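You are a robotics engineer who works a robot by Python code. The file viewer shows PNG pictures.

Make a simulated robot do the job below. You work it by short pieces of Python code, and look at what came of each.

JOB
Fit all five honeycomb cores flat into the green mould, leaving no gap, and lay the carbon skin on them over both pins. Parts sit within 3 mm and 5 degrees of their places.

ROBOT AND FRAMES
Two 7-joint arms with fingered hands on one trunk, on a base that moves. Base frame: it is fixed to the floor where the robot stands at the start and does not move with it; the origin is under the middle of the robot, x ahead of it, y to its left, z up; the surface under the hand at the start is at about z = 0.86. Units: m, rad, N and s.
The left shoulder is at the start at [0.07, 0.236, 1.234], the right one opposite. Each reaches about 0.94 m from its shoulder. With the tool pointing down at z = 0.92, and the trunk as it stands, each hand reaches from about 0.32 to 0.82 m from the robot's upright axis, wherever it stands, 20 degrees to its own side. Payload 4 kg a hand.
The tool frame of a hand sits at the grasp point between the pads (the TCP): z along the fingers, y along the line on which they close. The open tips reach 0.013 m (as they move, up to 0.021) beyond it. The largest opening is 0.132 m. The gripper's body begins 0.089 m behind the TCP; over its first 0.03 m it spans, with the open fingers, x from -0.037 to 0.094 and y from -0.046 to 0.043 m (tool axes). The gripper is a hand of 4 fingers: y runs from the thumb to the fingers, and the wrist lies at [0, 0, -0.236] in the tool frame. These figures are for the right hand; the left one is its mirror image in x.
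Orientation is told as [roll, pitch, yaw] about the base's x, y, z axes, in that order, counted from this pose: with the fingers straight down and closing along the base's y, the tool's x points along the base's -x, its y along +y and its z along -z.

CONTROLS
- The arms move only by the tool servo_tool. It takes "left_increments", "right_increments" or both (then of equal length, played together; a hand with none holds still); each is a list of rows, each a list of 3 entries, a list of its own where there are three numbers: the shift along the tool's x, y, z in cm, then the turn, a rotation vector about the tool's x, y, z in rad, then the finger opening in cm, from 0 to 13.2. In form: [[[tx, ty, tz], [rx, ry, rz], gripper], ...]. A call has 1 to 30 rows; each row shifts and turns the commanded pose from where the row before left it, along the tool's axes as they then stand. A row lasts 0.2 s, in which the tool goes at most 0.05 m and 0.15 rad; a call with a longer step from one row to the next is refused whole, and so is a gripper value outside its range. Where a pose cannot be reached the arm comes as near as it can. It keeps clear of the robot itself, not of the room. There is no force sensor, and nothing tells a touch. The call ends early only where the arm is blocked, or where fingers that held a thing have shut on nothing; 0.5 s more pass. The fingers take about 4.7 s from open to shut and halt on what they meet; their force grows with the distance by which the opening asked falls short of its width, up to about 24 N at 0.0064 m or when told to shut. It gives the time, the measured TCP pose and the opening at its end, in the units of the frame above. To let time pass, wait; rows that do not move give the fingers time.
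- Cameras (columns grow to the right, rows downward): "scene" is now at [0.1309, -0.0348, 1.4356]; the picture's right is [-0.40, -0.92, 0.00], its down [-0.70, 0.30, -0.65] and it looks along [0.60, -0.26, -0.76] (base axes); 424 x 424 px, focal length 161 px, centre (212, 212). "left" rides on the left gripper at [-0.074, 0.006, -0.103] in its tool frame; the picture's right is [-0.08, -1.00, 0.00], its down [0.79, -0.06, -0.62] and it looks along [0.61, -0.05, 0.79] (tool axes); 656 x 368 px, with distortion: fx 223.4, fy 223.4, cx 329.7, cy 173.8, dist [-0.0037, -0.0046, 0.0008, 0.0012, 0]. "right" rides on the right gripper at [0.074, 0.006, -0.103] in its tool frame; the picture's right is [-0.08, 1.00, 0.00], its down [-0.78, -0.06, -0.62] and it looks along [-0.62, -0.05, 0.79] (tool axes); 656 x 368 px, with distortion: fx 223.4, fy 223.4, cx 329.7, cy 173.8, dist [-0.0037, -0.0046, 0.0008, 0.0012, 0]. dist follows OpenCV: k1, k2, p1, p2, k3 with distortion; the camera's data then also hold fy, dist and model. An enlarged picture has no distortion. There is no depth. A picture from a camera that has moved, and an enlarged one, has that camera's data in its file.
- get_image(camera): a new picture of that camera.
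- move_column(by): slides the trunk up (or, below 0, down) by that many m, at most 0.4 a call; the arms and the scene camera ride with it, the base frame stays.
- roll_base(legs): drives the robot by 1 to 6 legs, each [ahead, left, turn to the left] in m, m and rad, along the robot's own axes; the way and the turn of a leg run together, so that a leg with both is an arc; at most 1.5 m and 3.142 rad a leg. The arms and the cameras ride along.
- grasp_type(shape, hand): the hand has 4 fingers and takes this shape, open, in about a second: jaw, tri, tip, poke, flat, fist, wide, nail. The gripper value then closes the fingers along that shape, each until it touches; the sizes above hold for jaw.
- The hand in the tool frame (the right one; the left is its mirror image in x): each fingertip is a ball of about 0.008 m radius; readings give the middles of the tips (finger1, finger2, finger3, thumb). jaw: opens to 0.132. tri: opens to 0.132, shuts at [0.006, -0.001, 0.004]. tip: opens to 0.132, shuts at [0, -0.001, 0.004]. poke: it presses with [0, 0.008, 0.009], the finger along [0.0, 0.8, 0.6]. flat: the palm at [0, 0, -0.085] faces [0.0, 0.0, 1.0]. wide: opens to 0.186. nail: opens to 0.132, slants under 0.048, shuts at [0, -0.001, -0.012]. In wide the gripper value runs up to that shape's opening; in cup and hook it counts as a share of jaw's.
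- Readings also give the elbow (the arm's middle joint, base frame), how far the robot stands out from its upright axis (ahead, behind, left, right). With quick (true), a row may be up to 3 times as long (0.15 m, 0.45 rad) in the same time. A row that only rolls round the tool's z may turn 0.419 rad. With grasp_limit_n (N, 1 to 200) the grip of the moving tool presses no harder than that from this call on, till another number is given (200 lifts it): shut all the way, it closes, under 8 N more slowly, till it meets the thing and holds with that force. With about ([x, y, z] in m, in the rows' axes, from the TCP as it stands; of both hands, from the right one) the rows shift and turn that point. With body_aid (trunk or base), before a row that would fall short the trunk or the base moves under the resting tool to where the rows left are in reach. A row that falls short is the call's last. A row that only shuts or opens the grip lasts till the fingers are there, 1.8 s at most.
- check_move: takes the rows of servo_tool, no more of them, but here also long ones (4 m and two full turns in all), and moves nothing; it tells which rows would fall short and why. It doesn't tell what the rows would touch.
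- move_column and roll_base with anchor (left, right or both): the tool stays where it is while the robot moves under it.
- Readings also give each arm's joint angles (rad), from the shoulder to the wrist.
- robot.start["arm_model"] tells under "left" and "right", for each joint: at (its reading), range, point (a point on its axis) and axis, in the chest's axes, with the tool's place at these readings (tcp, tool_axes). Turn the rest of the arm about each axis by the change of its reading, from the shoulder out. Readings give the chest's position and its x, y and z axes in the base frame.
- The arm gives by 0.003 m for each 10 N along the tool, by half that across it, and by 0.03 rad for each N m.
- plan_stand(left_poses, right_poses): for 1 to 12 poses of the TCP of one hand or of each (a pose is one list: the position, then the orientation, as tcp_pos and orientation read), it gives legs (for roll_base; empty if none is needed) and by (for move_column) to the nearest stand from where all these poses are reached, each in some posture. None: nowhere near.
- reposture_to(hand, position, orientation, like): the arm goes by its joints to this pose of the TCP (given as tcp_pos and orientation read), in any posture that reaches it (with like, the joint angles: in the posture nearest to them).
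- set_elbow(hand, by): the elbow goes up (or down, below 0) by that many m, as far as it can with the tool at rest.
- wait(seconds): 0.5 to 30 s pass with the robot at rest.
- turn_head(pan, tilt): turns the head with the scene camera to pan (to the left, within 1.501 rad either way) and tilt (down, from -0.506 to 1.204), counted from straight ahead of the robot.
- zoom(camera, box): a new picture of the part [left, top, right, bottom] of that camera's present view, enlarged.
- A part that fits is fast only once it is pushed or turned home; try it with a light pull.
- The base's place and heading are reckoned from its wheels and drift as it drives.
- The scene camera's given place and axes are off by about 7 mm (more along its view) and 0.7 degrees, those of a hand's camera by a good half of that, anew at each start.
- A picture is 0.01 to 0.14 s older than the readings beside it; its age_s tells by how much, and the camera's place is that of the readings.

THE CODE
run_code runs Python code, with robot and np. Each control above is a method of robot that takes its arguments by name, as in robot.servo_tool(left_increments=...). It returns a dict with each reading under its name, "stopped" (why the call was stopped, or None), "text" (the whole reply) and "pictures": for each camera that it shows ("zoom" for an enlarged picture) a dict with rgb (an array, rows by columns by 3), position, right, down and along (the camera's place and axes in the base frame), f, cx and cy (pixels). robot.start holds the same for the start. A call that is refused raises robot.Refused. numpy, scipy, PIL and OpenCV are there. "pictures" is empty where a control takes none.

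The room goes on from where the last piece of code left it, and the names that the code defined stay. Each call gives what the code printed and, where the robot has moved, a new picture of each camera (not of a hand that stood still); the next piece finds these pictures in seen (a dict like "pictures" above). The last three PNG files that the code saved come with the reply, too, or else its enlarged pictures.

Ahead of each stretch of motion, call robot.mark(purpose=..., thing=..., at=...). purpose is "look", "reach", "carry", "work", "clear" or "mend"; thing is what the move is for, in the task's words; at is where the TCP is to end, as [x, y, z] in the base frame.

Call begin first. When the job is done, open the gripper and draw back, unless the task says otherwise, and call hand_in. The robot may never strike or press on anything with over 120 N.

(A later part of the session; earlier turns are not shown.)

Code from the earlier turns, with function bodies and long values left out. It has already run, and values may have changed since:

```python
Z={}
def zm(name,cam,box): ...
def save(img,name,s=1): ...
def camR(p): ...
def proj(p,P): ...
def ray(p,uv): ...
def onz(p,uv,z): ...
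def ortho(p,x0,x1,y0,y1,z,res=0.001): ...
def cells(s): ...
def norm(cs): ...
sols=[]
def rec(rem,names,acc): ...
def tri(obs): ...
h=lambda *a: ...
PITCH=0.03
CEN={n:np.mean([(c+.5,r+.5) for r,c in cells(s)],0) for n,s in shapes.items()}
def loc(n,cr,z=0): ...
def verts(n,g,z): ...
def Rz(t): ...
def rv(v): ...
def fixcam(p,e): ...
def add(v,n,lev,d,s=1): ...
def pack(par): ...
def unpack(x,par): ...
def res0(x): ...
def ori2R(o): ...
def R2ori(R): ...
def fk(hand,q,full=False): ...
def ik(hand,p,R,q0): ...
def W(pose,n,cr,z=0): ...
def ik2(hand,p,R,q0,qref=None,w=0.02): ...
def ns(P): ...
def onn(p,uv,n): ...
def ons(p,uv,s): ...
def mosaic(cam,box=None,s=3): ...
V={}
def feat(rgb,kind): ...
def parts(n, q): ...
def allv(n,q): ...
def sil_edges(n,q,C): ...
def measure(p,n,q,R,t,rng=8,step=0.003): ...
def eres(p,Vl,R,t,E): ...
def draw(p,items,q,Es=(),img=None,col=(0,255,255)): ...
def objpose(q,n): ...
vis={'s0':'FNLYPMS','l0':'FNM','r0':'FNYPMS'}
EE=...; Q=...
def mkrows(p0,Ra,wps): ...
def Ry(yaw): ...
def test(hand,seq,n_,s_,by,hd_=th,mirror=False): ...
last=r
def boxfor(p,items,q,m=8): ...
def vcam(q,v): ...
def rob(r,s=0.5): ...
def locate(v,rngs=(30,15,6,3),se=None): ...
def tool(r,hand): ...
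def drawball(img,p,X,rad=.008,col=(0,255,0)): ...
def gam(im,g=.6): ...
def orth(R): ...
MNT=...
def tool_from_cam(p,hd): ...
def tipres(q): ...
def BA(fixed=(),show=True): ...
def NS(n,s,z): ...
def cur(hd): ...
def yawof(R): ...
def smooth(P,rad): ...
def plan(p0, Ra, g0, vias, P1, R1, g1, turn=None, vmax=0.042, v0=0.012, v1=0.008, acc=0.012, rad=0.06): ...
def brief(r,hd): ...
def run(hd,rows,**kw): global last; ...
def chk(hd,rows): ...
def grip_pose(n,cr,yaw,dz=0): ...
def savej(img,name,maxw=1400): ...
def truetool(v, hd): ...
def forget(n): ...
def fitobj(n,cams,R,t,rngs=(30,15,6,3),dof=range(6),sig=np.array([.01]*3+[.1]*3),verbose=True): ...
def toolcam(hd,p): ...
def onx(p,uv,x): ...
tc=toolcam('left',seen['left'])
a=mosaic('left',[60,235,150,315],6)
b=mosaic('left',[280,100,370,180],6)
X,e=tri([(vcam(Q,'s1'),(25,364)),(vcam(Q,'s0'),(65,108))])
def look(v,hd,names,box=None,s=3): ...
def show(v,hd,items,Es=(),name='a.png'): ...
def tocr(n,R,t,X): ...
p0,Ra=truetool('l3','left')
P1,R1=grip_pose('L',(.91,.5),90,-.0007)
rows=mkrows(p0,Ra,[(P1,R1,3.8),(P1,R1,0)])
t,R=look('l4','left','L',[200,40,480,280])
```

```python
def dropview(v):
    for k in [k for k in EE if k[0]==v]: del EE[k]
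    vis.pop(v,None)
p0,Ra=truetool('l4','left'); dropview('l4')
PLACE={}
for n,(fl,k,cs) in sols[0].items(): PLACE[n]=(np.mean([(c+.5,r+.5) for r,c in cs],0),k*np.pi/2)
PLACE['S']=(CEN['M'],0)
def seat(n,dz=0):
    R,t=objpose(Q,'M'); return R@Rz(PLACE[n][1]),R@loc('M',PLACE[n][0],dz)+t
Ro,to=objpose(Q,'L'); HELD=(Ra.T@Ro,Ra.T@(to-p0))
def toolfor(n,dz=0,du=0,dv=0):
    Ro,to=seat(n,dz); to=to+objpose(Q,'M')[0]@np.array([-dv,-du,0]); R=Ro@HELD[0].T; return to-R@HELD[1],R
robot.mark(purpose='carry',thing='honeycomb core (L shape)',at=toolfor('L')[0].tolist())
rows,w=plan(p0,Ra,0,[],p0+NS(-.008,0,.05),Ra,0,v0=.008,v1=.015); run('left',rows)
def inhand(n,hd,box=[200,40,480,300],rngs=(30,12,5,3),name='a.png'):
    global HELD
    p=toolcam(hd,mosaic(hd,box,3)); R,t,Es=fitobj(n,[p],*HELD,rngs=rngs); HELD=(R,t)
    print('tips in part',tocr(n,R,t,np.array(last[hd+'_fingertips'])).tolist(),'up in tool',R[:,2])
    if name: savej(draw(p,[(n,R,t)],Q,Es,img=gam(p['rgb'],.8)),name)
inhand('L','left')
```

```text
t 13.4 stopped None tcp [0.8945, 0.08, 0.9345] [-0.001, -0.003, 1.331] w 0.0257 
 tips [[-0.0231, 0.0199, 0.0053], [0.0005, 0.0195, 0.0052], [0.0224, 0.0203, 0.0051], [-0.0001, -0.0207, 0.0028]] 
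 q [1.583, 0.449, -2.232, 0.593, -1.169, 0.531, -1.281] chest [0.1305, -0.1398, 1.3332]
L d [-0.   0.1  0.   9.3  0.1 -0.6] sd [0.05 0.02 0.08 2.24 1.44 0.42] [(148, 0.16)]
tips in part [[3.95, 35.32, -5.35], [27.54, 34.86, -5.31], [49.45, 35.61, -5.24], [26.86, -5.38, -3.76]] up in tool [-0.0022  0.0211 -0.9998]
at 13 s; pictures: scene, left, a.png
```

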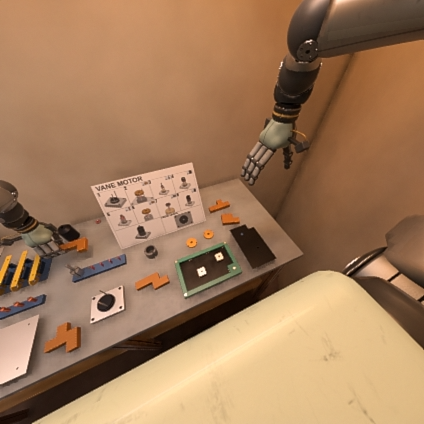

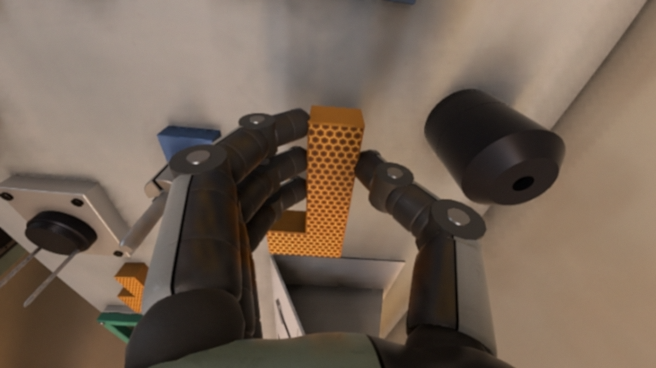

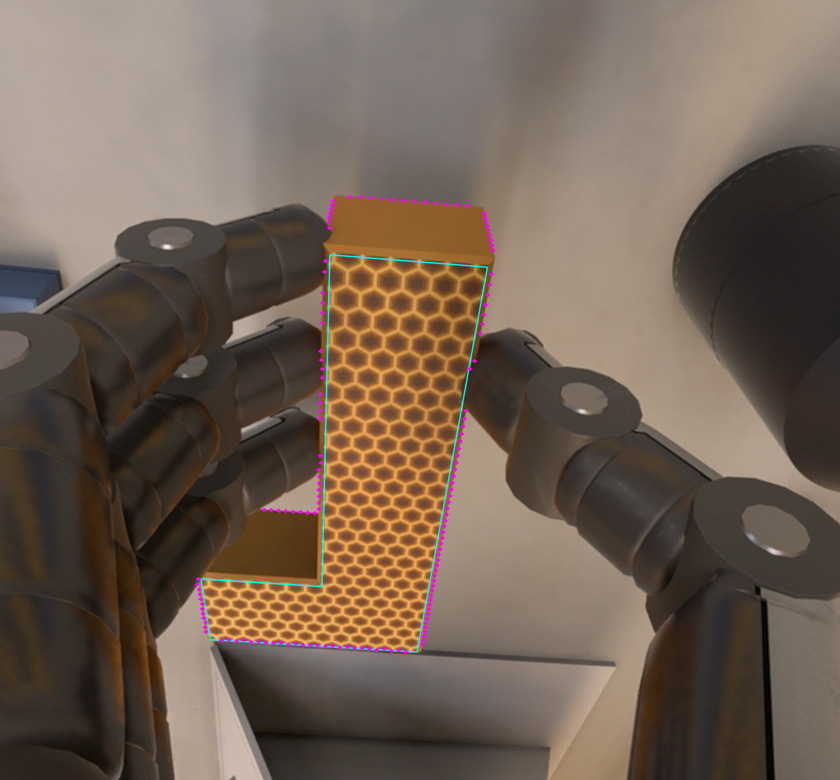

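```python
p0,Ra=cur('left'); P1,R1=toolfor('L',.031)
rows,w=plan(p0,Ra,0,[(NS(.825,.32,1.015),.1,1),(P1+[0,0,.06],1,1)],P1,R1,0,rad=.05,v0=.018,v1=.006)
print(ns(np.array([x[0] for x in w])))
if chk('left',rows):
    run('left',rows)
    t,R=look('l5','left','M'); print(P1,R2ori(R1))
    inhand('L','left',rngs=(6,3),name=None)
def err(n,v,hd):
    t,R=truetool(v,hd); Ro,to=R@HELD[0],R@HELD[1]+t; Rs,ts=seat(n); Rm=objpose(Q,'M')[0]
    Vb=verts(n,.0005,-.024 if n!='S' else 0); D=((Vb@Ro.T+to)-(Vb@Rs.T+ts))@Rm
    print('corner errors du,dv,dz (mm)\n',(np.c_[-D[:,1],-D[:,0],D[:,2]]*1000).round(2).T); return Ro,to
Ro,to=err('L','l5','left'); show('l5','left',[('L',Ro,to),('M',*objpose(Q,'M'))],[EE['l5','M']])
```

```text
[[ 0.8341  0.327   0.9525]
 [ 0.8298  0.3235  0.981 ]
 [ 0.8168  0.3005  1.0094]
 [ 0.8002  0.2639  1.0123]
 [ 0.7838  0.2267  1.0106]
 [ 0.7674  0.1896  1.0088]
 [ 0.7509  0.1525  1.0071]
 [ 0.7345  0.1154  1.0053]
 [ 0.7181  0.0783  1.0036]
 [ 0.7017  0.0411  1.0018]
 [ 0.6853  0.004   1.0001]
 [ 0.6689 -0.0331  0.9983]
 [ 0.6525 -0.0702  0.9965]
 [ 0.6361 -0.1073  0.9948]
 [ 0.6196 -0.1445  0.993 ]
 [ 0.6032 -0.1816  0.9912]
 [ 0.5879 -0.2163  0.9791]
 [ 0.5845 -0.224   0.9525]
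 [ 0.5845 -0.224   0.9351]
 [ 0.5845 -0.224   0.9293]]
20 every row is in reach
t 18.6 stopped None tcp [0.501, -0.3826, 0.9294] [0.019, 0.006, 1.288] w 0.0257 
 tips [[-0.0231, 0.0199, 0.0053], [0.0005, 0.0195, 0.0052], [0.0224, 0.0203, 0.0051], [-0.0001, -0.0207, 0.0028]] 
 q [1.669, -0.22, -1.981, 1.471, -1.138, 0.152, 0.126] chest [0.1292, -0.1417, 1.3335]
l5 [-1.7  0.9 -0.4  0.3  1.6  0.9] {'M': (96, 0.06)}
tool [ 0.4992 -0.3823  0.93  ] [0.0177 0.0058 1.291 ]
[ 0.4979 -0.3793  0.9293] [ 0.0211 -0.0022  1.2898]
L d [-0.6  0.1 -0.9  5.1 -1.6 -1.8] sd [0.06 0.03 0.11 2.18 1.7  0.54] [(135, 0.24)]
tips in part [[4.55, 35.13, -6.25], [28.15, 34.71, -6.18], [50.05, 35.5, -6.07], [27.53, -5.53, -4.83]] up in tool [-0.0006  0.0262 -0.9997]
corner errors du,dv,dz (mm)
 [[ 1.98  1.98  2.16  2.16  2.07  2.07]
 [-2.02 -2.37 -2.37 -2.28 -2.28 -2.02]
 [32.67 33.42 32.92 32.73 32.99 32.42]]
at 19 s; pictures: scene, left, a.png
```

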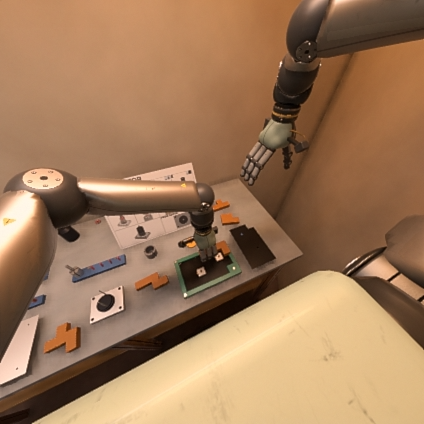

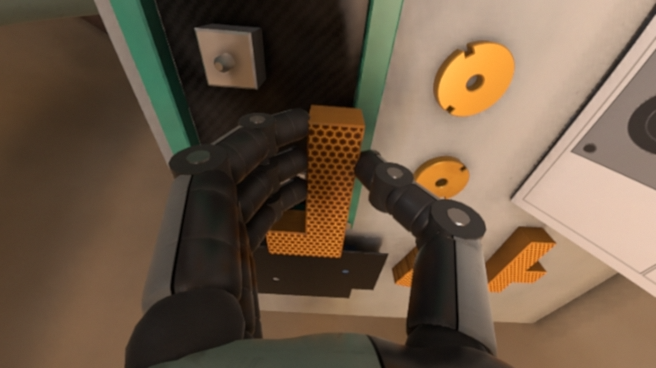

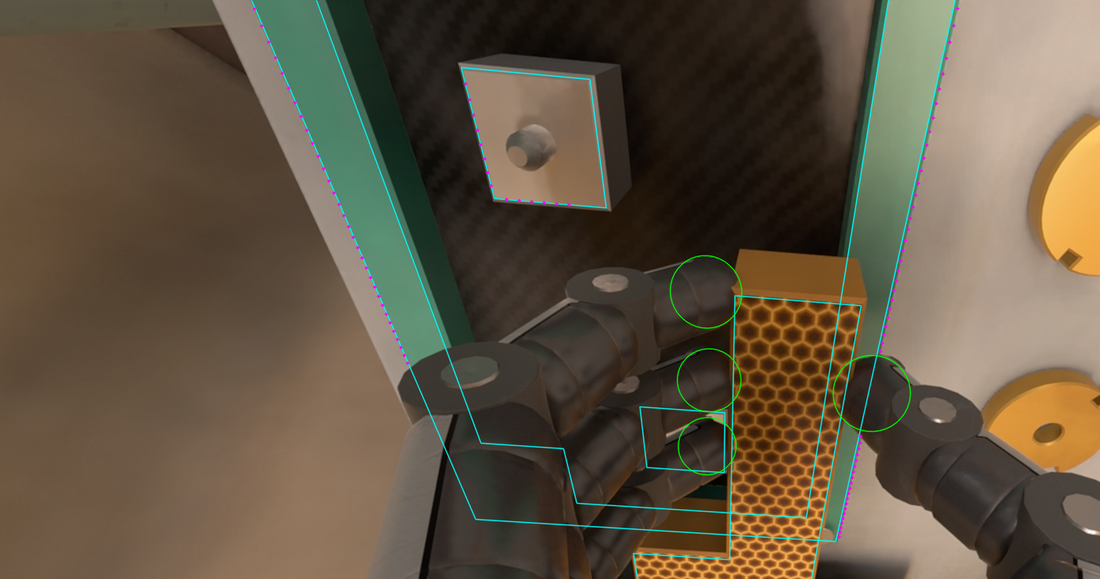

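```python
t,R=look('l5','left','MSPY'); look('s5','scene','MSPYN')
print('hand only'); Ro,to=err('L','l5','left')
def report(n,Ro,to):
    Rs,ts=seat(n); Rm=objpose(Q,'M')[0]
    Vb=verts(n,.0005,-.024 if n!='S' else 0); D=((Vb@Ro.T+to)-(Vb@Rs.T+ts))@Rm
    print(n,'corner errors du,dv,dz (mm)\n',(np.c_[-D[:,1],-D[:,0],D[:,2]]*1000).round(2).T)
R2,t2,Es=fitobj('L',[vcam(Q,'l5'),vcam(Q,'s5')],Ro,to,rngs=(6,3)); report('L',R2,t2)
p=vcam(Q,'s5'); im=draw(p,[('L',R2,t2),('M',*objpose(Q,'M'))],Q,[Es[1],EE['s5','M']]); bx=np.array(boxfor(p,[('M',*objpose(Q,'M'))],Q,40)).astype(int)
save(im[max(bx[1],0):bx[3],max(bx[0],0):bx[2]],'a.png',2)
```

```text
l5 [-1.4  0.9 -0.2  1.4  0.4 -0.2] {'M': (97, 0.11), 'S': (99, 0.08), 'P': (33, 0.39), 'Y': (85, 0.39)}
tool [ 0.4993 -0.3824  0.9298] [0.0195 0.0048 1.2911]
s5 [ 0.2  0.2 -0.3  0.2 -0.4  0.3] {'M': (226, 0.46), 'S': (151, 0.1), 'P': (102, 0.12), 'Y': (88, 0.1), 'N': (123, 0.21)}
hand only
corner errors du,dv,dz (mm)
 [[ 1.96  1.96  2.14  2.14  2.05  2.05]
 [-2.09 -2.45 -2.45 -2.37 -2.37 -2.09]
 [32.49 33.12 32.72 32.57 32.77 32.29]]
L d [-0.  -0.  -0.1 -0.9  2.3 -0.9] sd [0.03 0.05 0.09 1.58 2.01 0.51] [(140, 0.27), (63, 0.37)]
L corner errors du,dv,dz (mm)
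 [[ 2.05  2.04  2.17  2.17  2.11  2.11]
 [-2.1  -2.36 -2.36 -2.29 -2.29 -2.1 ]
 [32.22 33.03 32.75 32.55 32.69 32.08]]
at 19 s; pictures: a.png
```

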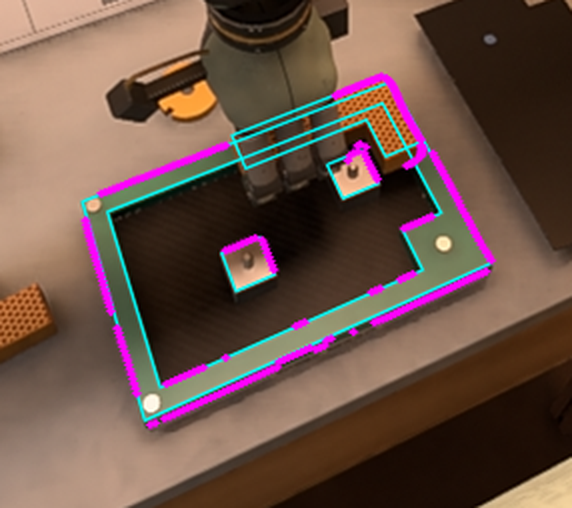

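```python
def look(v,hd,names,box=None,s=None,rngs=(30,15,6,3)):
    p=robot.get_image(camera=hd)['pictures'][hd]
    if box is None: box=boxfor(p,[(n,*objpose(Q,n)) for n in names],Q,15)
    V[v]=mosaic(hd,box,s or (6 if hd=='scene' else 3)); vis[v]=names; locate(v,rngs=rngs if hd!='scene' else (8,4,3))
    if hd!='scene': t,R=truetool(v,hd); print('tool',t,R2ori(R)); return t,R
def check(n,hd,k,names,snames,refit=True):
    v=hd[0]+k; look(v,hd,names,box=[60,0,620,330]); look('s'+k,'scene',snames)
    t,R=truetool(v,hd); Ro,to=R@HELD[0],R@HELD[1]+t; report(n,Ro,to)
    R2,t2,Es=fitobj(n,[vcam(Q,v),vcam(Q,'s'+k)],Ro,to,rngs=(8,4,3),sig=np.array([.001]*3+[.01]*3)); report(n,R2,t2)
    show(v,hd,[(n,R2,t2),('M',*objpose(Q,'M'))],[EE[v,'M'],Es[0]])
    p=vcam(Q,'s'+k); im=draw(p,[(n,R2,t2)],Q,img=gam(p['rgb'],.8)); bx=np.array(boxfor(p,[('M',*objpose(Q,'M'))],Q,40)).astype(int)
    save(im[max(bx[1],0):bx[3],max(bx[0],0):bx[2]],'b.png',1.6); return R2,t2
p0,Ra=truetool('l5','left'); P1,R1=toolfor('L',.026,du=-.0002)
rows=mkrows(p0,Ra,[(P1+[0,0,.003],R1,0),(P1,R1,0)]); run('left',rows)
R2,t2=check('L','left','6','MSPY','MSPYN')
```

```text
t 19.3 stopped None tcp [0.4987, -0.38, 0.9246] [0.024, -0.005, 1.289] w 0.025 
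 tips [[-0.0231, 0.0199, 0.0053], [0.0005, 0.0195, 0.0052], [0.0224, 0.0203, 0.0051], [-0.0002, -0.0224, 0.0029]] 
 q [1.662, -0.225, -1.99, 1.464, -1.143, 0.155, 0.124] chest [0.1292, -0.1418, 1.3335]
l6 [-0.8 -0.1 -0.3  4.1  0.1  0.2] {'M': (101, 0.12), 'S': (120, 0.11), 'P': (27, 0.29), 'Y': (89, 0.34)}
tool [ 0.4982 -0.3791  0.9254] [ 0.0252 -0.0079  1.291 ]
s6 [-0.6 -0.2 -0.2 -0.2  0.5  0.1] {'M': (271, 0.43), 'S': (121, 0.07), 'P': (102, 0.18), 'Y': (88, 0.11), 'N': (120, 0.23)}
L corner errors du,dv,dz (mm)
 [[-1.14 -1.14 -0.97 -0.97 -1.06 -1.05]
 [-0.04 -0.38 -0.38 -0.3  -0.3  -0.04]
 [28.33 27.46 27.4  27.61 27.64 28.3 ]]
L d [ 0.2 -0.2 -0.4  2.1 15.1 -1.5] sd [0.03 0.05 0.09 1.61 2.09 0.49] [(124, 0.26), (86, 0.35)]
L corner errors du,dv,dz (mm)
 [[-0.88 -0.89 -0.8  -0.8  -0.84 -0.84]
 [ 0.01 -0.15 -0.15 -0.11 -0.11  0.01]
 [27.48 26.86 27.69 27.84 27.42 27.89]]
at 19 s; pictures: scene, left, a.png, b.png
```

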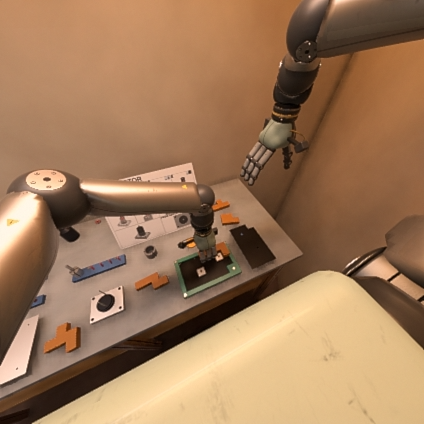

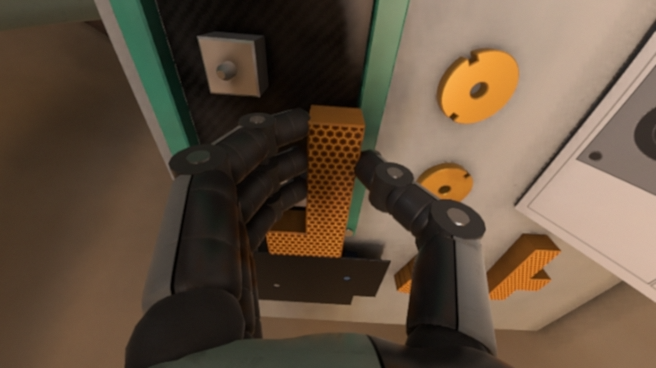

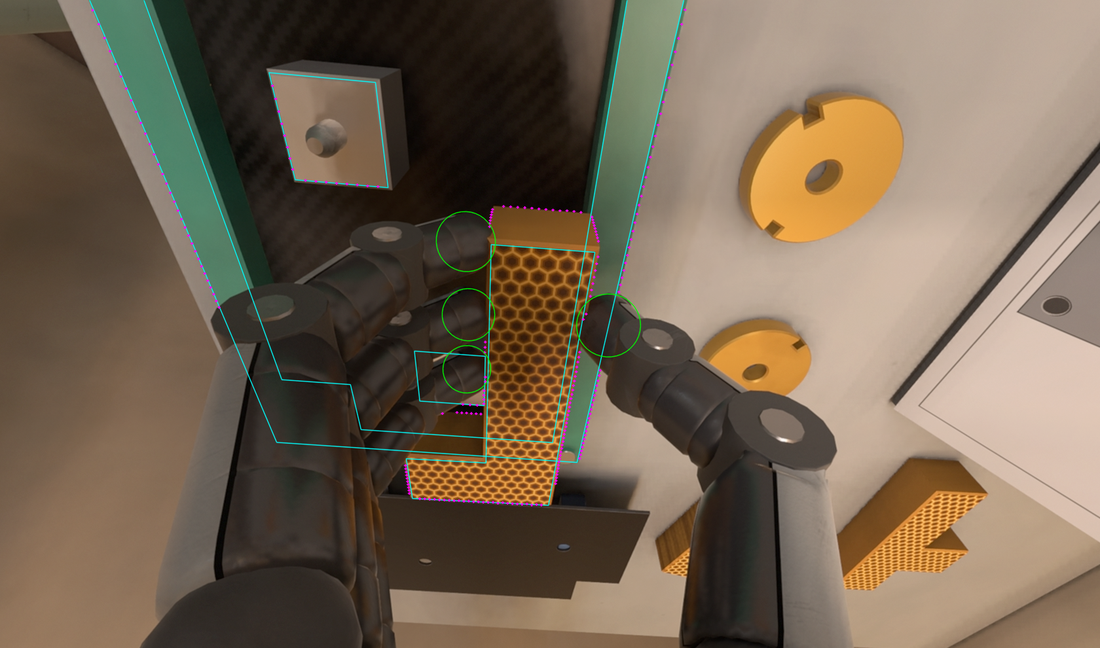

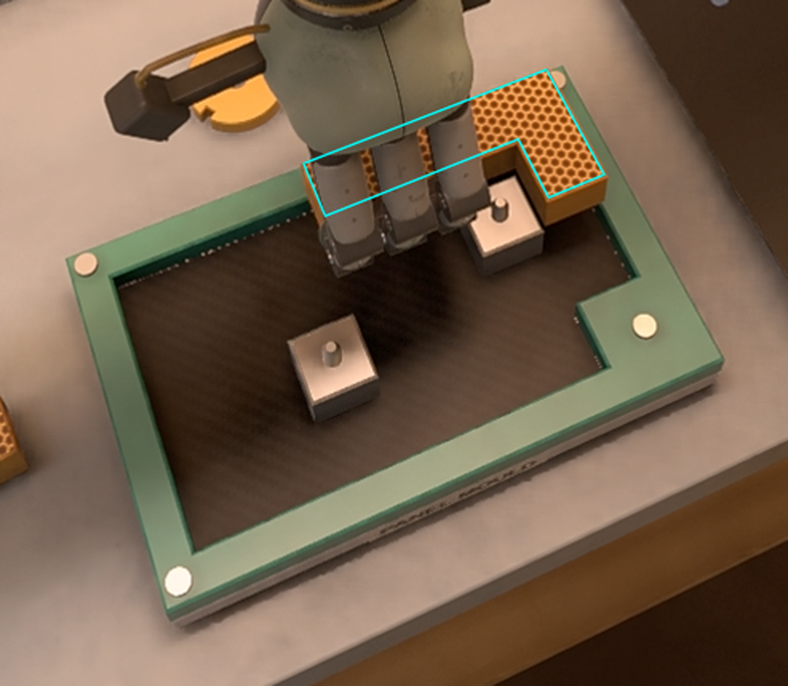

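```python
def mv(du=0,dv=0,dz=0): return objpose(Q,'M')[0]@np.array([-dv,-du,dz])/1000
p0,Ra=truetool('l6','left')
rows=mkrows(p0,Ra,[(p0+mv(.4,0,-z),Ra,0) for z in (3,7,11.5,16,20,23.5)]); run('left',rows)
R2,t2=check('L','left','7','MSPY','MSPYN')
```

```text
t 20.8 stopped None tcp [0.4993, -0.3793, 0.9028] [0.02, -0.005, 1.289] w 0.0248 
 tips [[-0.0231, 0.0199, 0.0053], [0.0005, 0.0195, 0.0052], [0.0224, 0.0203, 0.0051], [0.0001, -0.0227, 0.0039]] 
 q [1.621, -0.239, -2.021, 1.428, -1.121, 0.129, 0.108] chest [0.1291, -0.1416, 1.3333]
l7 [-0.5  1.  -1.2  2.2 -1.4 -1. ] {'M': (113, 0.16), 'S': (91, 0.09), 'P': (19, 0.22), 'Y': (93, 0.33)}
tool [ 0.4987 -0.3797  0.9038] [ 0.0211 -0.0072  1.2923]
s7 [-0.4 -0.2  0.  -0.3  0.2  0.3] {'M': (281, 0.39), 'S': (122, 0.07), 'P': (102, 0.19), 'Y': (85, 0.11), 'N': (121, 0.25)}
L corner errors du,dv,dz (mm)
 [[-0.67 -0.67 -0.42 -0.42 -0.55 -0.55]
 [-0.71 -1.21 -1.21 -1.09 -1.09 -0.71]
 [ 6.77  5.98  5.68  5.87  6.02  6.62]]
L d [ 0.4 -0.5 -0.3  8.9 28.7 -2. ] sd [0.03 0.07 0.11 2.08 2.42 0.5 ] [(107, 0.19), (67, 0.19)]
L corner errors du,dv,dz (mm)
 [[-0.24 -0.25 -0.12 -0.12 -0.18 -0.18]
 [-0.63 -0.87 -0.89 -0.83 -0.82 -0.64]
 [ 5.9   5.03  6.5   6.72  5.97  6.62]]
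at 21 s; pictures: scene, left, a.png, b.png
```

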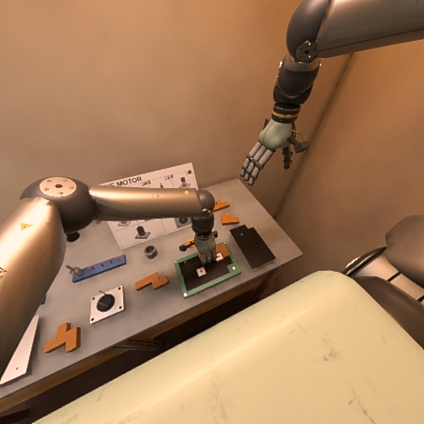

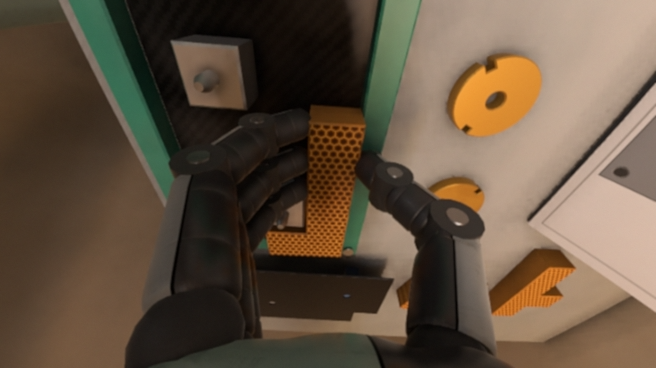

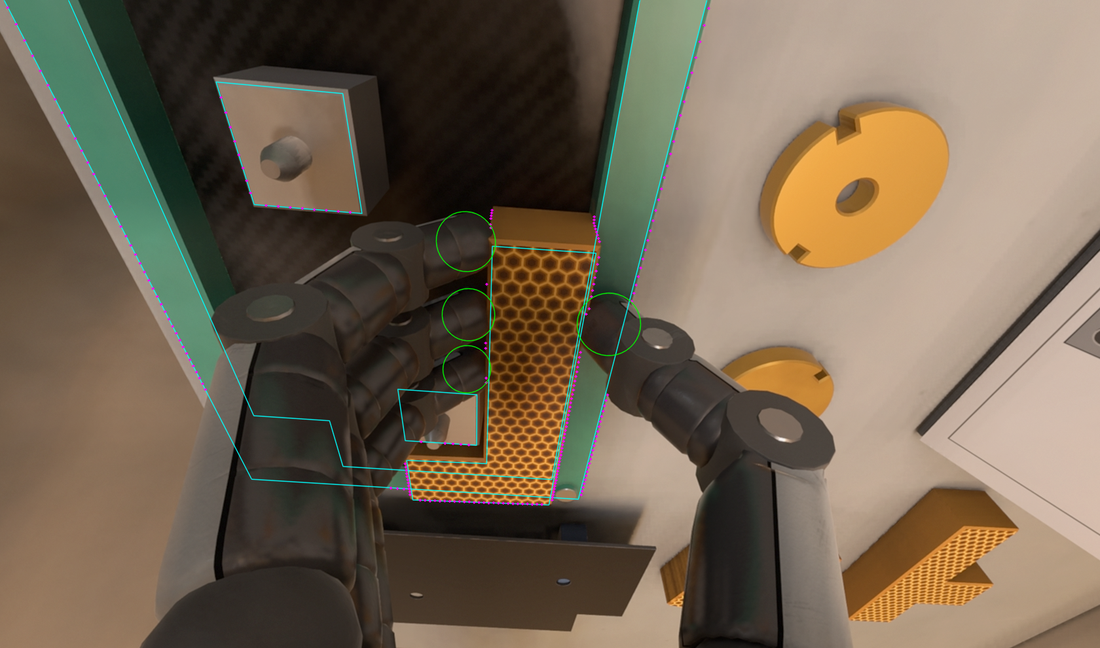

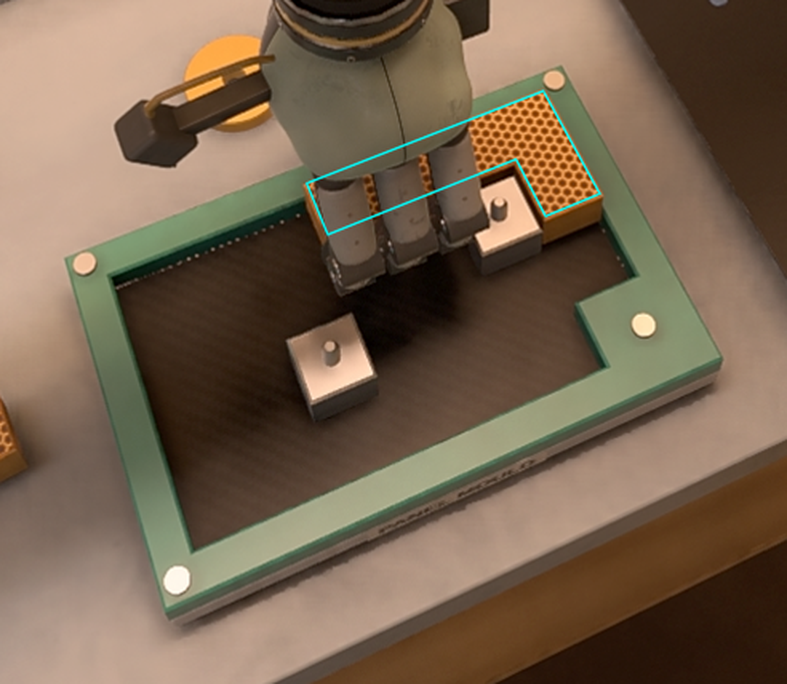

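```python
p0,Ra=truetool('l7','left'); pe=p0+mv(0,.3,-2.2)
rows=mkrows(p0,Ra,[(pe,Ra,0),(pe,Ra,4.0)]); run('left',rows)
forget('L'); Rs,ts=seat('L')
look('l8','left','MSPY',box=[60,0,620,330]); look('s8','scene','MSPYNF')
R2,t2,Es=fitobj('L',[vcam(Q,'l8'),vcam(Q,'s8')],Rs,ts,rngs=(16,8,4,3)); report('L',R2,t2)
assert t2[2]-ts[2]<.002
p0,Ra=truetool('l8','left'); P1,R1=grip_pose('F',(1.5,(120-63.7)/30),180,.03)
rows,w=plan(p0,Ra,4.0,[(p0+[0,0,.07],0,0),(NS(.51,.2,1.005),.85,.9),(P1+[0,0,.07],1,1)],P1,R1,10.2,rad=.04,v0=.012,v1=.008)
print(ns(np.array([x[0] for x in w])))
if chk('left',rows):
    robot.mark(purpose='reach',thing='honeycomb core (F shape)',at=P1.tolist()); run('left',rows)
    t,R=look('l9','left','F',box=[100,0,560,300]); print(P1,R2ori(R1)); look('s9','scene','MSPYN')
    R2,t2,Es=fitobj('L',[vcam(Q,'s9')],Rs,ts,rngs=(8,4,3),dof=(0,1,5)); report('L',R2,t2)
    show('l9','left',[('F',*objpose(Q,'F'))],[EE['l9','F']]); show('s9','scene',[('L',R2,t2)]+[(n,*objpose(Q,n)) for n in 'NYPS'],name='b.png')
```

```text
t 22.8 stopped None tcp [0.4995, -0.3804, 0.8989] [0.021, -0.005, 1.289] w 0.0453 
 tips [[-0.0236, 0.0273, 0.0048], [-0.0003, 0.0282, 0.0048], [0.0235, 0.0281, 0.0053], [-0.0001, -0.0344, 0.0035]] 
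 q [1.614, -0.243, -2.026, 1.424, -1.115, 0.127, 0.106] chest [0.1292, -0.1413, 1.3339]
l8 [ 0.2 -0.6 -1.3  2.2  0.1 -0.6] {'M': (121, 0.15), 'S': (92, 0.1), 'P': (28, 0.19), 'Y': (83, 0.42)}
tool [ 0.499  -0.3802  0.8998] [ 0.0223 -0.0075  1.292 ]
s8 [-0.5 -0.1  0.1 -0.1  0.2 -0.1] {'M': (278, 0.41), 'S': (123, 0.06), 'P': (102, 0.19), 'Y': (86, 0.12), 'N': (119, 0.28), 'F': (109, 0.18)}
L d [-0.8  0.   1.5 31.3 -4.6 11.8] sd [0.03 0.08 0.08 2.17 2.17 0.51] [(135, 0.32), (64, 0.16)]
L corner errors du,dv,dz (mm)
 [[-0.76 -0.82 -0.12 -0.11 -0.46 -0.41]
 [ 1.66  0.27  0.27  0.61  0.61  1.66]
 [ 3.58 -0.15  0.09  1.    0.88  3.7 ]]
[[ 0.5858 -0.2246  0.9114]
 [ 0.5858 -0.2246  0.9348]
 [ 0.5833 -0.2106  0.9651]
 [ 0.5764 -0.1719  0.9741]
 [ 0.5692 -0.1318  0.9775]
 [ 0.5621 -0.0918  0.9808]
 [ 0.5549 -0.0517  0.9841]
 [ 0.5478 -0.0116  0.9874]
 [ 0.5406  0.0285  0.9908]
 [ 0.5335  0.0685  0.9941]
 [ 0.5263  0.1086  0.9974]
 [ 0.5192  0.1487  1.0007]
 [ 0.5121  0.1888  1.0027]
 [ 0.5054  0.229   0.9994]
 [ 0.4991  0.2686  0.9921]
 [ 0.4937  0.3024  0.9721]
 [ 0.4929  0.3079  0.942 ]
 [ 0.4929  0.3079  0.9225]
 [ 0.4929  0.3079  0.9147]]
19 every row is in reach
t 27.8 stopped None tcp [0.5586, 0.1568, 0.9113] [0.004, 0.002, 2.942] w 0.1005 
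 tips [[-0.0237, 0.0581, 0.0057], [0.0002, 0.0579, 0.0055], [0.0229, 0.0578, 0.0057], [0.0005, -0.0597, 0.004]] 
 q [1.758, 1.457, -2.175, 2.203, -1.21, -0.225, 0.775] chest [0.1299, -0.1377, 1.3331]
l9 [ 0.9 -0.2 -0.1 -0.6  1.4 -0.4] {'F': (84, 0.18)}
tool [0.5584 0.1575 0.912 ] [0.0056 0.     2.9438]
[0.5596 0.1569 0.9147] [0.     0.     2.9429]
s9 [-0.6 -0.1 -0.3 -0.2  0.2 -0.3] {'M': (312, 0.24), 'S': (144, 0.1), 'P': (102, 0.17), 'Y': (116, 0.09), 'N': (107, 0.17)}
L d [-0.5  0.1  0.   0.   0.  15. ] sd [0.08 0.08 2.1 ] [(111, 0.29)]
L corner errors du,dv,dz (mm)
 [[-0.25 -0.26  0.63  0.63  0.18  0.19]
 [ 1.55 -0.24 -0.25  0.19  0.19  1.55]
 [ 0.    0.    0.    0.    0.    0.  ]]
at 28 s; pictures: scene, left, a.png, b.png
```

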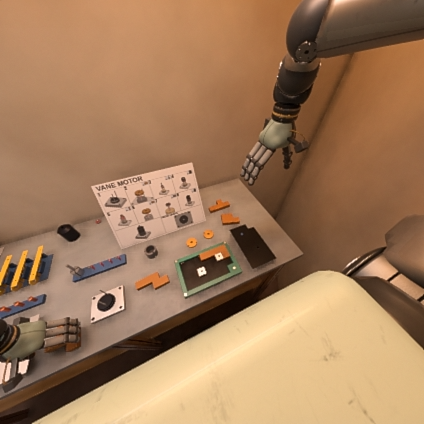

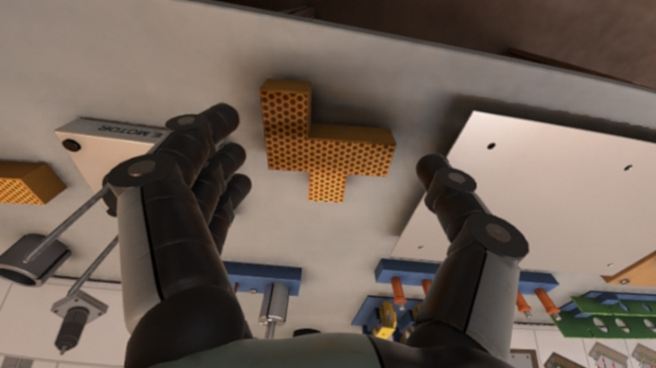

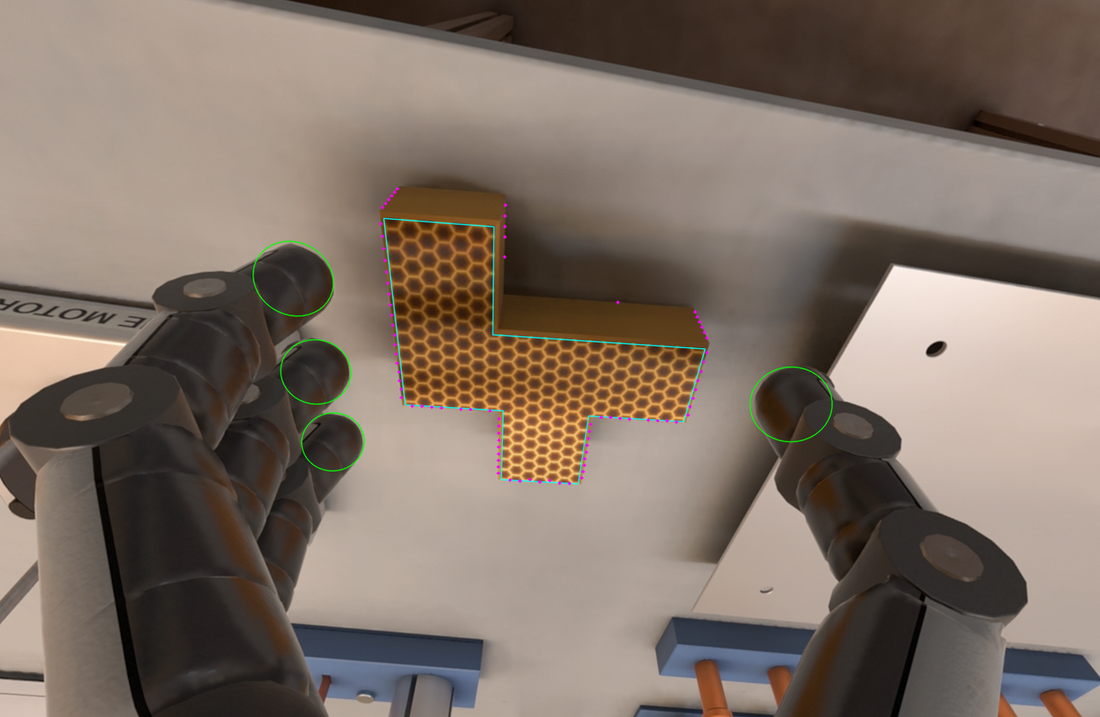

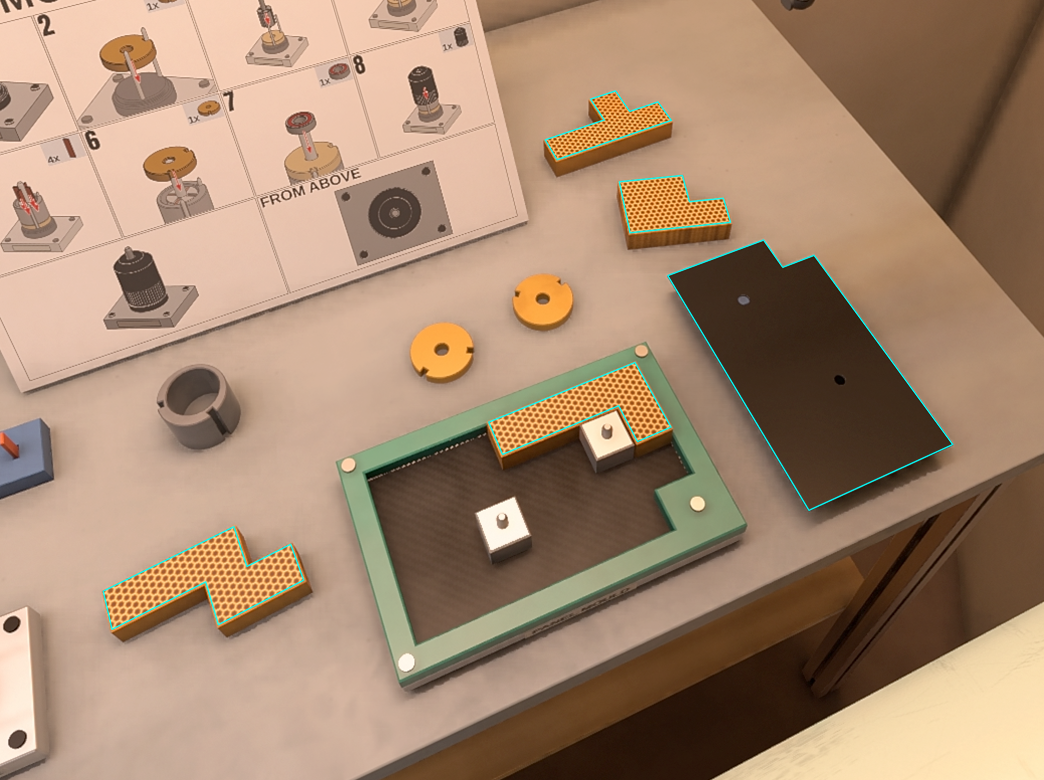

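```python
R2,t2,Es=fitobj('L',[vcam(Q,'s9')],Rs,ts,rngs=(8,4,3)); report('L',R2,t2)
p9=vcam(Q,'l9'); k=V['l9']['rgb'].shape[1]/1100
X,e=tri([(p9,np.array((891,265))*k),(fixcam({**Z['lF'],**{a:vcam(Q,'l0')[a] for a in ('position','right','down','along')}},np.zeros(6)),(56,258))]); print(X,e)
print('plate edge in F',tocr('F',*objpose(Q,'F'),onz(p9,np.array([(891,265),(694,608)])*k,X[2])))
edge=tocr('F',*objpose(Q,'F'),onz(p9,np.array([(891,265),(694,608)])*k,X[2]))
assert edge[:,0].max()<-31
p0,Ra=truetool('l9','left'); P1,R1=grip_pose('F',(1.5,(120-63.7)/30),180,-.0005)
rows,w=plan(p0,Ra,10.2,[],P1,R1,10.2,v0=.006,v1=.004,acc=.004); run('left',rows)
t,R=look('l10','left','F',box=[180,40,500,300]); print(tocr('F',*objpose(Q,'F'),np.array(last['left_fingertips'])@R.T+t))
show('l10','left',[('F',*objpose(Q,'F'))],[EE['l10','F']])
```

```text
L d [ -1.9   1.    2.8   8.2 -15.2  17.7] sd [ 0.45  0.36  0.73 12.38 27.42  7.85] [(110, 0.24)]
L corner errors du,dv,dz (mm)
 [[-1.04 -1.07 -0.03 -0.02 -0.55 -0.53]
 [ 2.98  0.86  0.85  1.36  1.37  2.97]
 [ 3.86  2.43  1.69  2.04  2.41  3.5 ]]
[0.5462 0.2446 0.886 ] [0.00017451998525975414, 0.0001745199852597701]
plate edge in F [[-38.15  86.7    1.25]
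 [-25.71 -67.86   1.25]]
Traceback (most recent call last):
  File "code33", line 7, in <module>
    assert edge[:,0].max()<-31
           ^^^^^^^^^^^^^^^^^^^
AssertionError
at 28 s; pictures: none, as the robot has not moved
```

```python
p0,Ra=truetool('l9','left'); P1,R1=grip_pose('F',(1.5,(120-63.7)/30),180,-.0005)
rows,w=plan(p0,Ra,10.2,[],P1,R1,10.2,v0=.006,v1=.004,acc=.004); run('left',rows)
t,R=look('l10','left','F',box=[180,40,500,300]); print(tocr('F',*objpose(Q,'F'),np.array(last['left_fingertips'])@R.T+t))
show('l10','left',[('F',*objpose(Q,'F'))],[EE['l10','F']])
```

```text
t 29.0 stopped None tcp [0.5604, 0.1555, 0.8821] [0.004, 0.002, 2.942] w 0.1006 
 tips [[-0.0237, 0.0581, 0.0057], [0.0002, 0.0579, 0.0055], [0.0229, 0.0578, 0.0057], [0.0005, -0.0597, 0.004]] 
 q [1.681, 1.412, -2.203, 2.149, -1.108, -0.26, 0.745] chest [0.13, -0.1377, 1.3331]
l10 [ 1.7 -0.5  0.1 -1.8  0.8 -1. ] {'F': (78, 0.2)}
tool [0.5602 0.1563 0.8833] [ 0.0053 -0.0004  2.944 ]
[[103.62  79.19  -6.79]
 [103.39  55.29  -6.6 ]
 [103.27  32.59  -6.81]
 [-14.21  55.12  -5.72]]
at 29 s; pictures: scene, left, a.png
```

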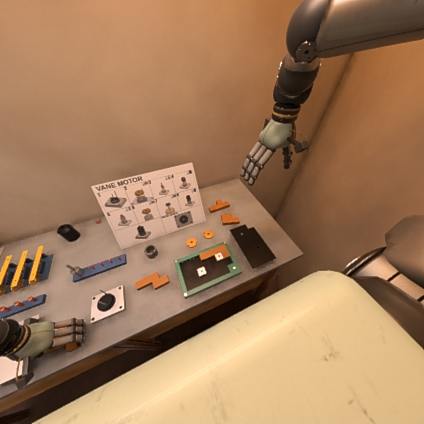

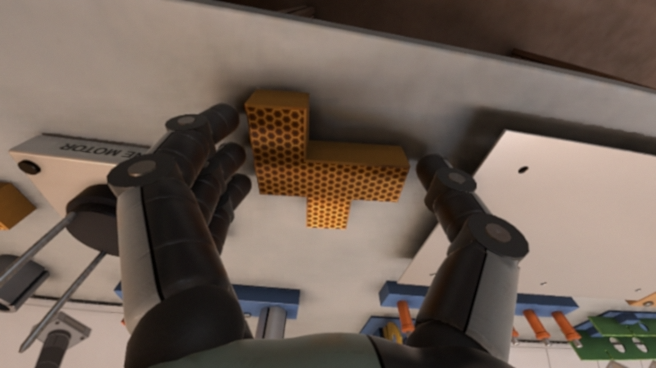

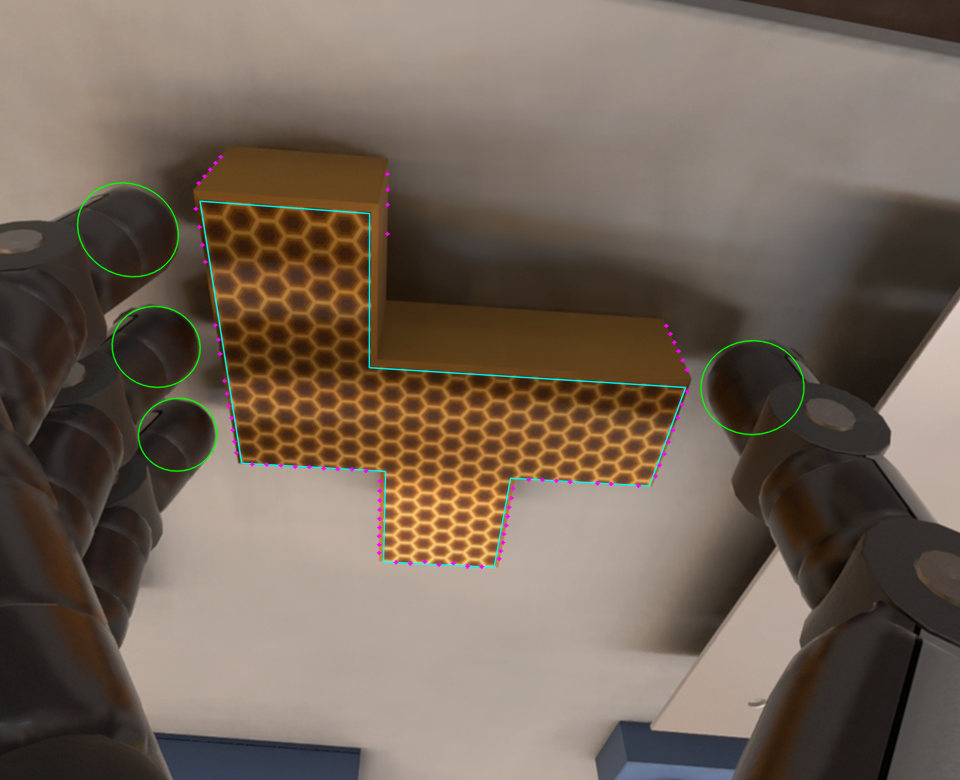

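```python
p0,Ra=truetool('l10','left'); P1,R1=grip_pose('F',(1.5,(120-63.7)/30),180,-.0007)
run('left',mkrows(p0,Ra,[(P1,R1,9.8),(P1,R1,0)]),grasp_limit_n=11)
Ro,to=objpose(Q,'F'); HELD=(R1.T@Ro,R1.T@(to-P1)); inhand('F','left',rngs=(16,8,4,3),name='b.png')
assert .083<last['left_grip_width']<.092
robot.mark(purpose='carry',thing='honeycomb core (F shape)',at=toolfor('F')[0].tolist())
rows,w=plan(P1,R1,0,[],P1+[0,0,.05],R1,0,v0=.008,v1=.015); run('left',rows)
inhand('F','left',rngs=(16,8,4,3))
```

```text
t 31.0 stopped None tcp [0.5599, 0.1563, 0.8837] [-0.004, 0.005, 2.943] w 0.0825 
 tips [[-0.0226, 0.0487, 0.0043], [-0.0001, 0.0489, 0.005], [0.0226, 0.0488, 0.0046], [0.0003, -0.0523, 0.0034]] 
 q [1.681, 1.412, -2.203, 2.155, -1.112, -0.271, 0.752] chest [0.13, -0.1377, 1.3331]
F d [ 0.3 -2.  -0.9 -1.1 -2.9  7.1] sd [0.06 0.04 0.07 2.16 2.21 1.46] [(110, 0.18)]
tips in part [[95.93, 78.88, -6.04], [95.97, 56.38, -6.67], [95.71, 33.68, -6.21], [-5.23, 56.7, -4.96]] up in tool [ 0.0029 -0.001  -1.    ]
Traceback (most recent call last):
  File "code35", line 5, in <module>
    assert .083<last['left_grip_width']<.092
           ^^^^^^^^^^^^^^^^^^^^^^^^^^^^^^^^^
AssertionError
at 31 s; pictures: scene, left, b.png
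```

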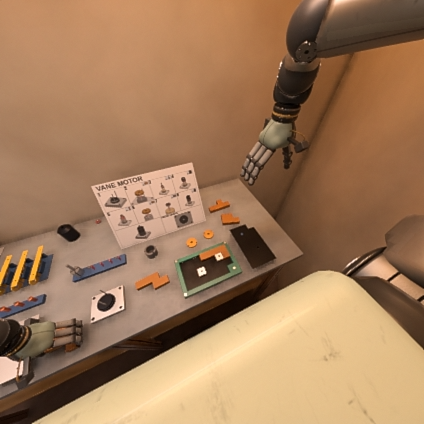

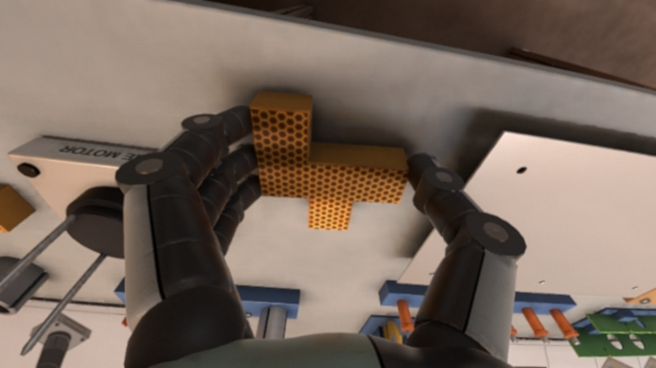

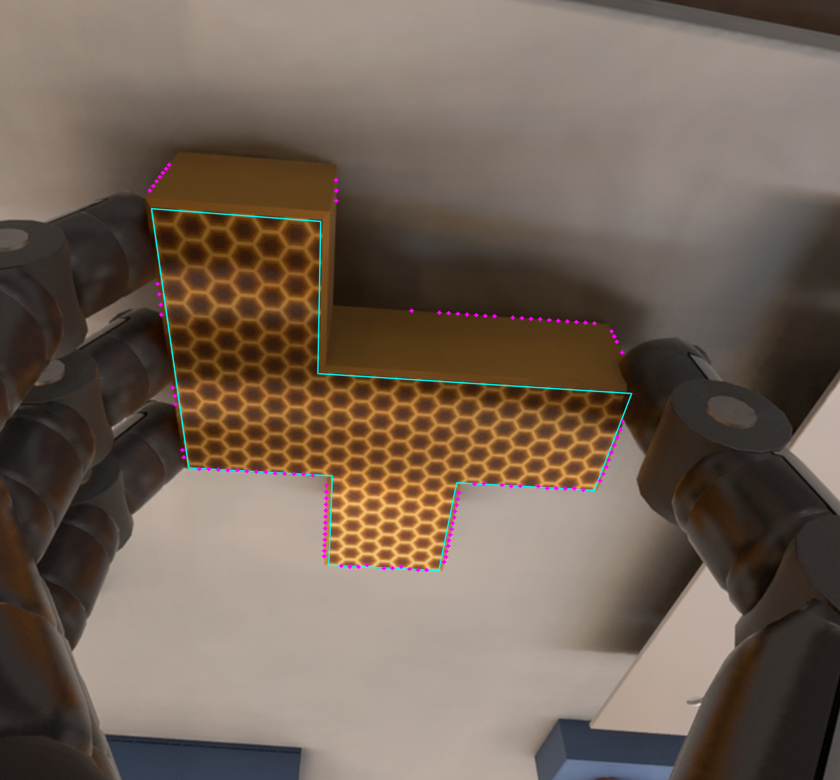

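```python
robot.mark(purpose='carry',thing='honeycomb core (F shape)',at=toolfor('F')[0].tolist())
rows,w=plan(P1,R1,0,[],P1+[0,0,.06],R1,0,v0=.008,v1=.015); run('left',rows)
H0=HELD; inhand('F','left',rngs=(16,8,4,3),name='c.png')
assert np.linalg.norm(H0[1]-HELD[1])<.002 and abs(HELD[0][2,2])>.998
forget('F')
p0,Ra=cur('left'); P1,R1=toolfor('F',.033)
rows,w=plan(p0,Ra,0,[(NS(.50,.285,1.012),.08,1),(NS(.53,.07,1.01),.5,1),(P1+[0,0,.035],1,1)],P1,R1,0,turn=-1,rad=.04,v0=.018,v1=.006)
print(ns(np.array([x[0] for x in w])))
if chk('left',rows):
    run('left',rows); R2,t2=check('F','left','11','MSN','MSPYN')
```

```text
t 32.3 stopped None tcp [0.5582, 0.1561, 0.9457] [-0.005, -0.004, 2.944] w 0.0823 
 tips [[-0.0226, 0.0487, 0.0043], [-0.0001, 0.0489, 0.005], [0.0226, 0.0488, 0.0046], [0.0003, -0.0523, 0.0034]] 
 q [1.791, 1.482, -2.084, 2.257, -1.333, -0.173, 0.826] chest [0.1298, -0.1377, 1.3331]
F d [ 0.1  0.1  0.   1.1 -0.2 -0.3] sd [0.04 0.03 0.06 1.96 2.67 1.03] [(140, 0.21)]
tips in part [[95.84, 78.99, -5.98], [95.88, 56.49, -6.62], [95.62, 33.79, -6.15], [-5.32, 56.79, -5.01]] up in tool [ 0.003  0.    -1.   ]
[[ 0.4935  0.3016  0.9616]
 [ 0.4968  0.2929  0.9863]
 [ 0.5007  0.2759  1.0048]
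 [ 0.5041  0.2554  1.0111]
 [ 0.5072  0.2333  1.0115]
 [ 0.5103  0.2109  1.0113]
 [ 0.5135  0.1885  1.0111]
 [ 0.5166  0.1661  1.0109]
 [ 0.5197  0.1438  1.0107]
 [ 0.5228  0.1214  1.0105]
 [ 0.5259  0.0988  1.0102]
 [ 0.5284  0.0747  1.0091]
 [ 0.5302  0.0484  1.0069]
 [ 0.531   0.0194  1.0033]
 [ 0.5315 -0.0104  0.9994]
 [ 0.5321 -0.0401  0.9955]
 [ 0.5327 -0.0698  0.9916]
 [ 0.5333 -0.0995  0.9877]
 [ 0.5338 -0.1293  0.9837]
 [ 0.5344 -0.159   0.9798]
 [ 0.535  -0.1887  0.9759]
 [ 0.5355 -0.2185  0.972 ]
 [ 0.5361 -0.2482  0.9669]
 [ 0.5365 -0.2688  0.9538]
 [ 0.5365 -0.2701  0.9361]
 [ 0.5365 -0.2701  0.9302]]
26 every row is in reach
t 38.4 stopped None tcp [0.439, -0.4109, 0.9268] [0.002, -0.002, -0.276] w 0.0823 
 tips [[-0.0226, 0.0487, 0.0043], [-0.0001, 0.0489, 0.005], [0.0226, 0.0488, 0.0046], [0.0003, -0.0523, 0.0034]] 
 q [1.724, -0.38, -2.025, 1.487, -1.07, 0.178, -1.264] chest [0.1291, -0.142, 1.3331]
l11 [ 0.1  0.6  1.   0.5 -0.6  0.1] {'M': (159, 0.17), 'S': (37, 0.1)}
tool [ 0.4393 -0.4113  0.927 ] [ 0.0011 -0.0017 -0.2778]
s11 [ 0.   0.1 -0.1  0.1 -0.3  0.3] {'M': (236, 0.29), 'S': (102, 0.08), 'P': (22, 0.3), 'N': (113, 0.22)}
F corner errors du,dv,dz (mm)
 [[ 0.94  0.94  0.98  0.98  1.07  1.07  1.02  1.02  0.98  0.98]
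 [-0.8  -0.84 -0.84 -0.88 -0.88 -0.84 -0.84 -0.76 -0.76 -0.8 ]
 [29.56 29.59 29.74 29.77 30.05 30.02 29.87 29.81 29.67 29.7 ]]
F d [ 0.4 -0.4  0.3 10.4  0.1 -8. ] sd [0.06 0.05 0.07 2.06 2.33 1.45] [(104, 0.36), (59, 0.31)]
F corner errors du,dv,dz (mm)
 [[ 0.6   0.6   0.89  0.89  1.45  1.45  1.16  1.16  0.88  0.88]
 [-1.05 -1.33 -1.33 -1.61 -1.61 -1.33 -1.34 -0.77 -0.77 -1.05]
 [29.84 30.16 30.21 30.54 30.64 30.32 30.27 29.6  29.55 29.89]]
at 38 s; pictures: scene, left, c.png, a.png, b.png
```

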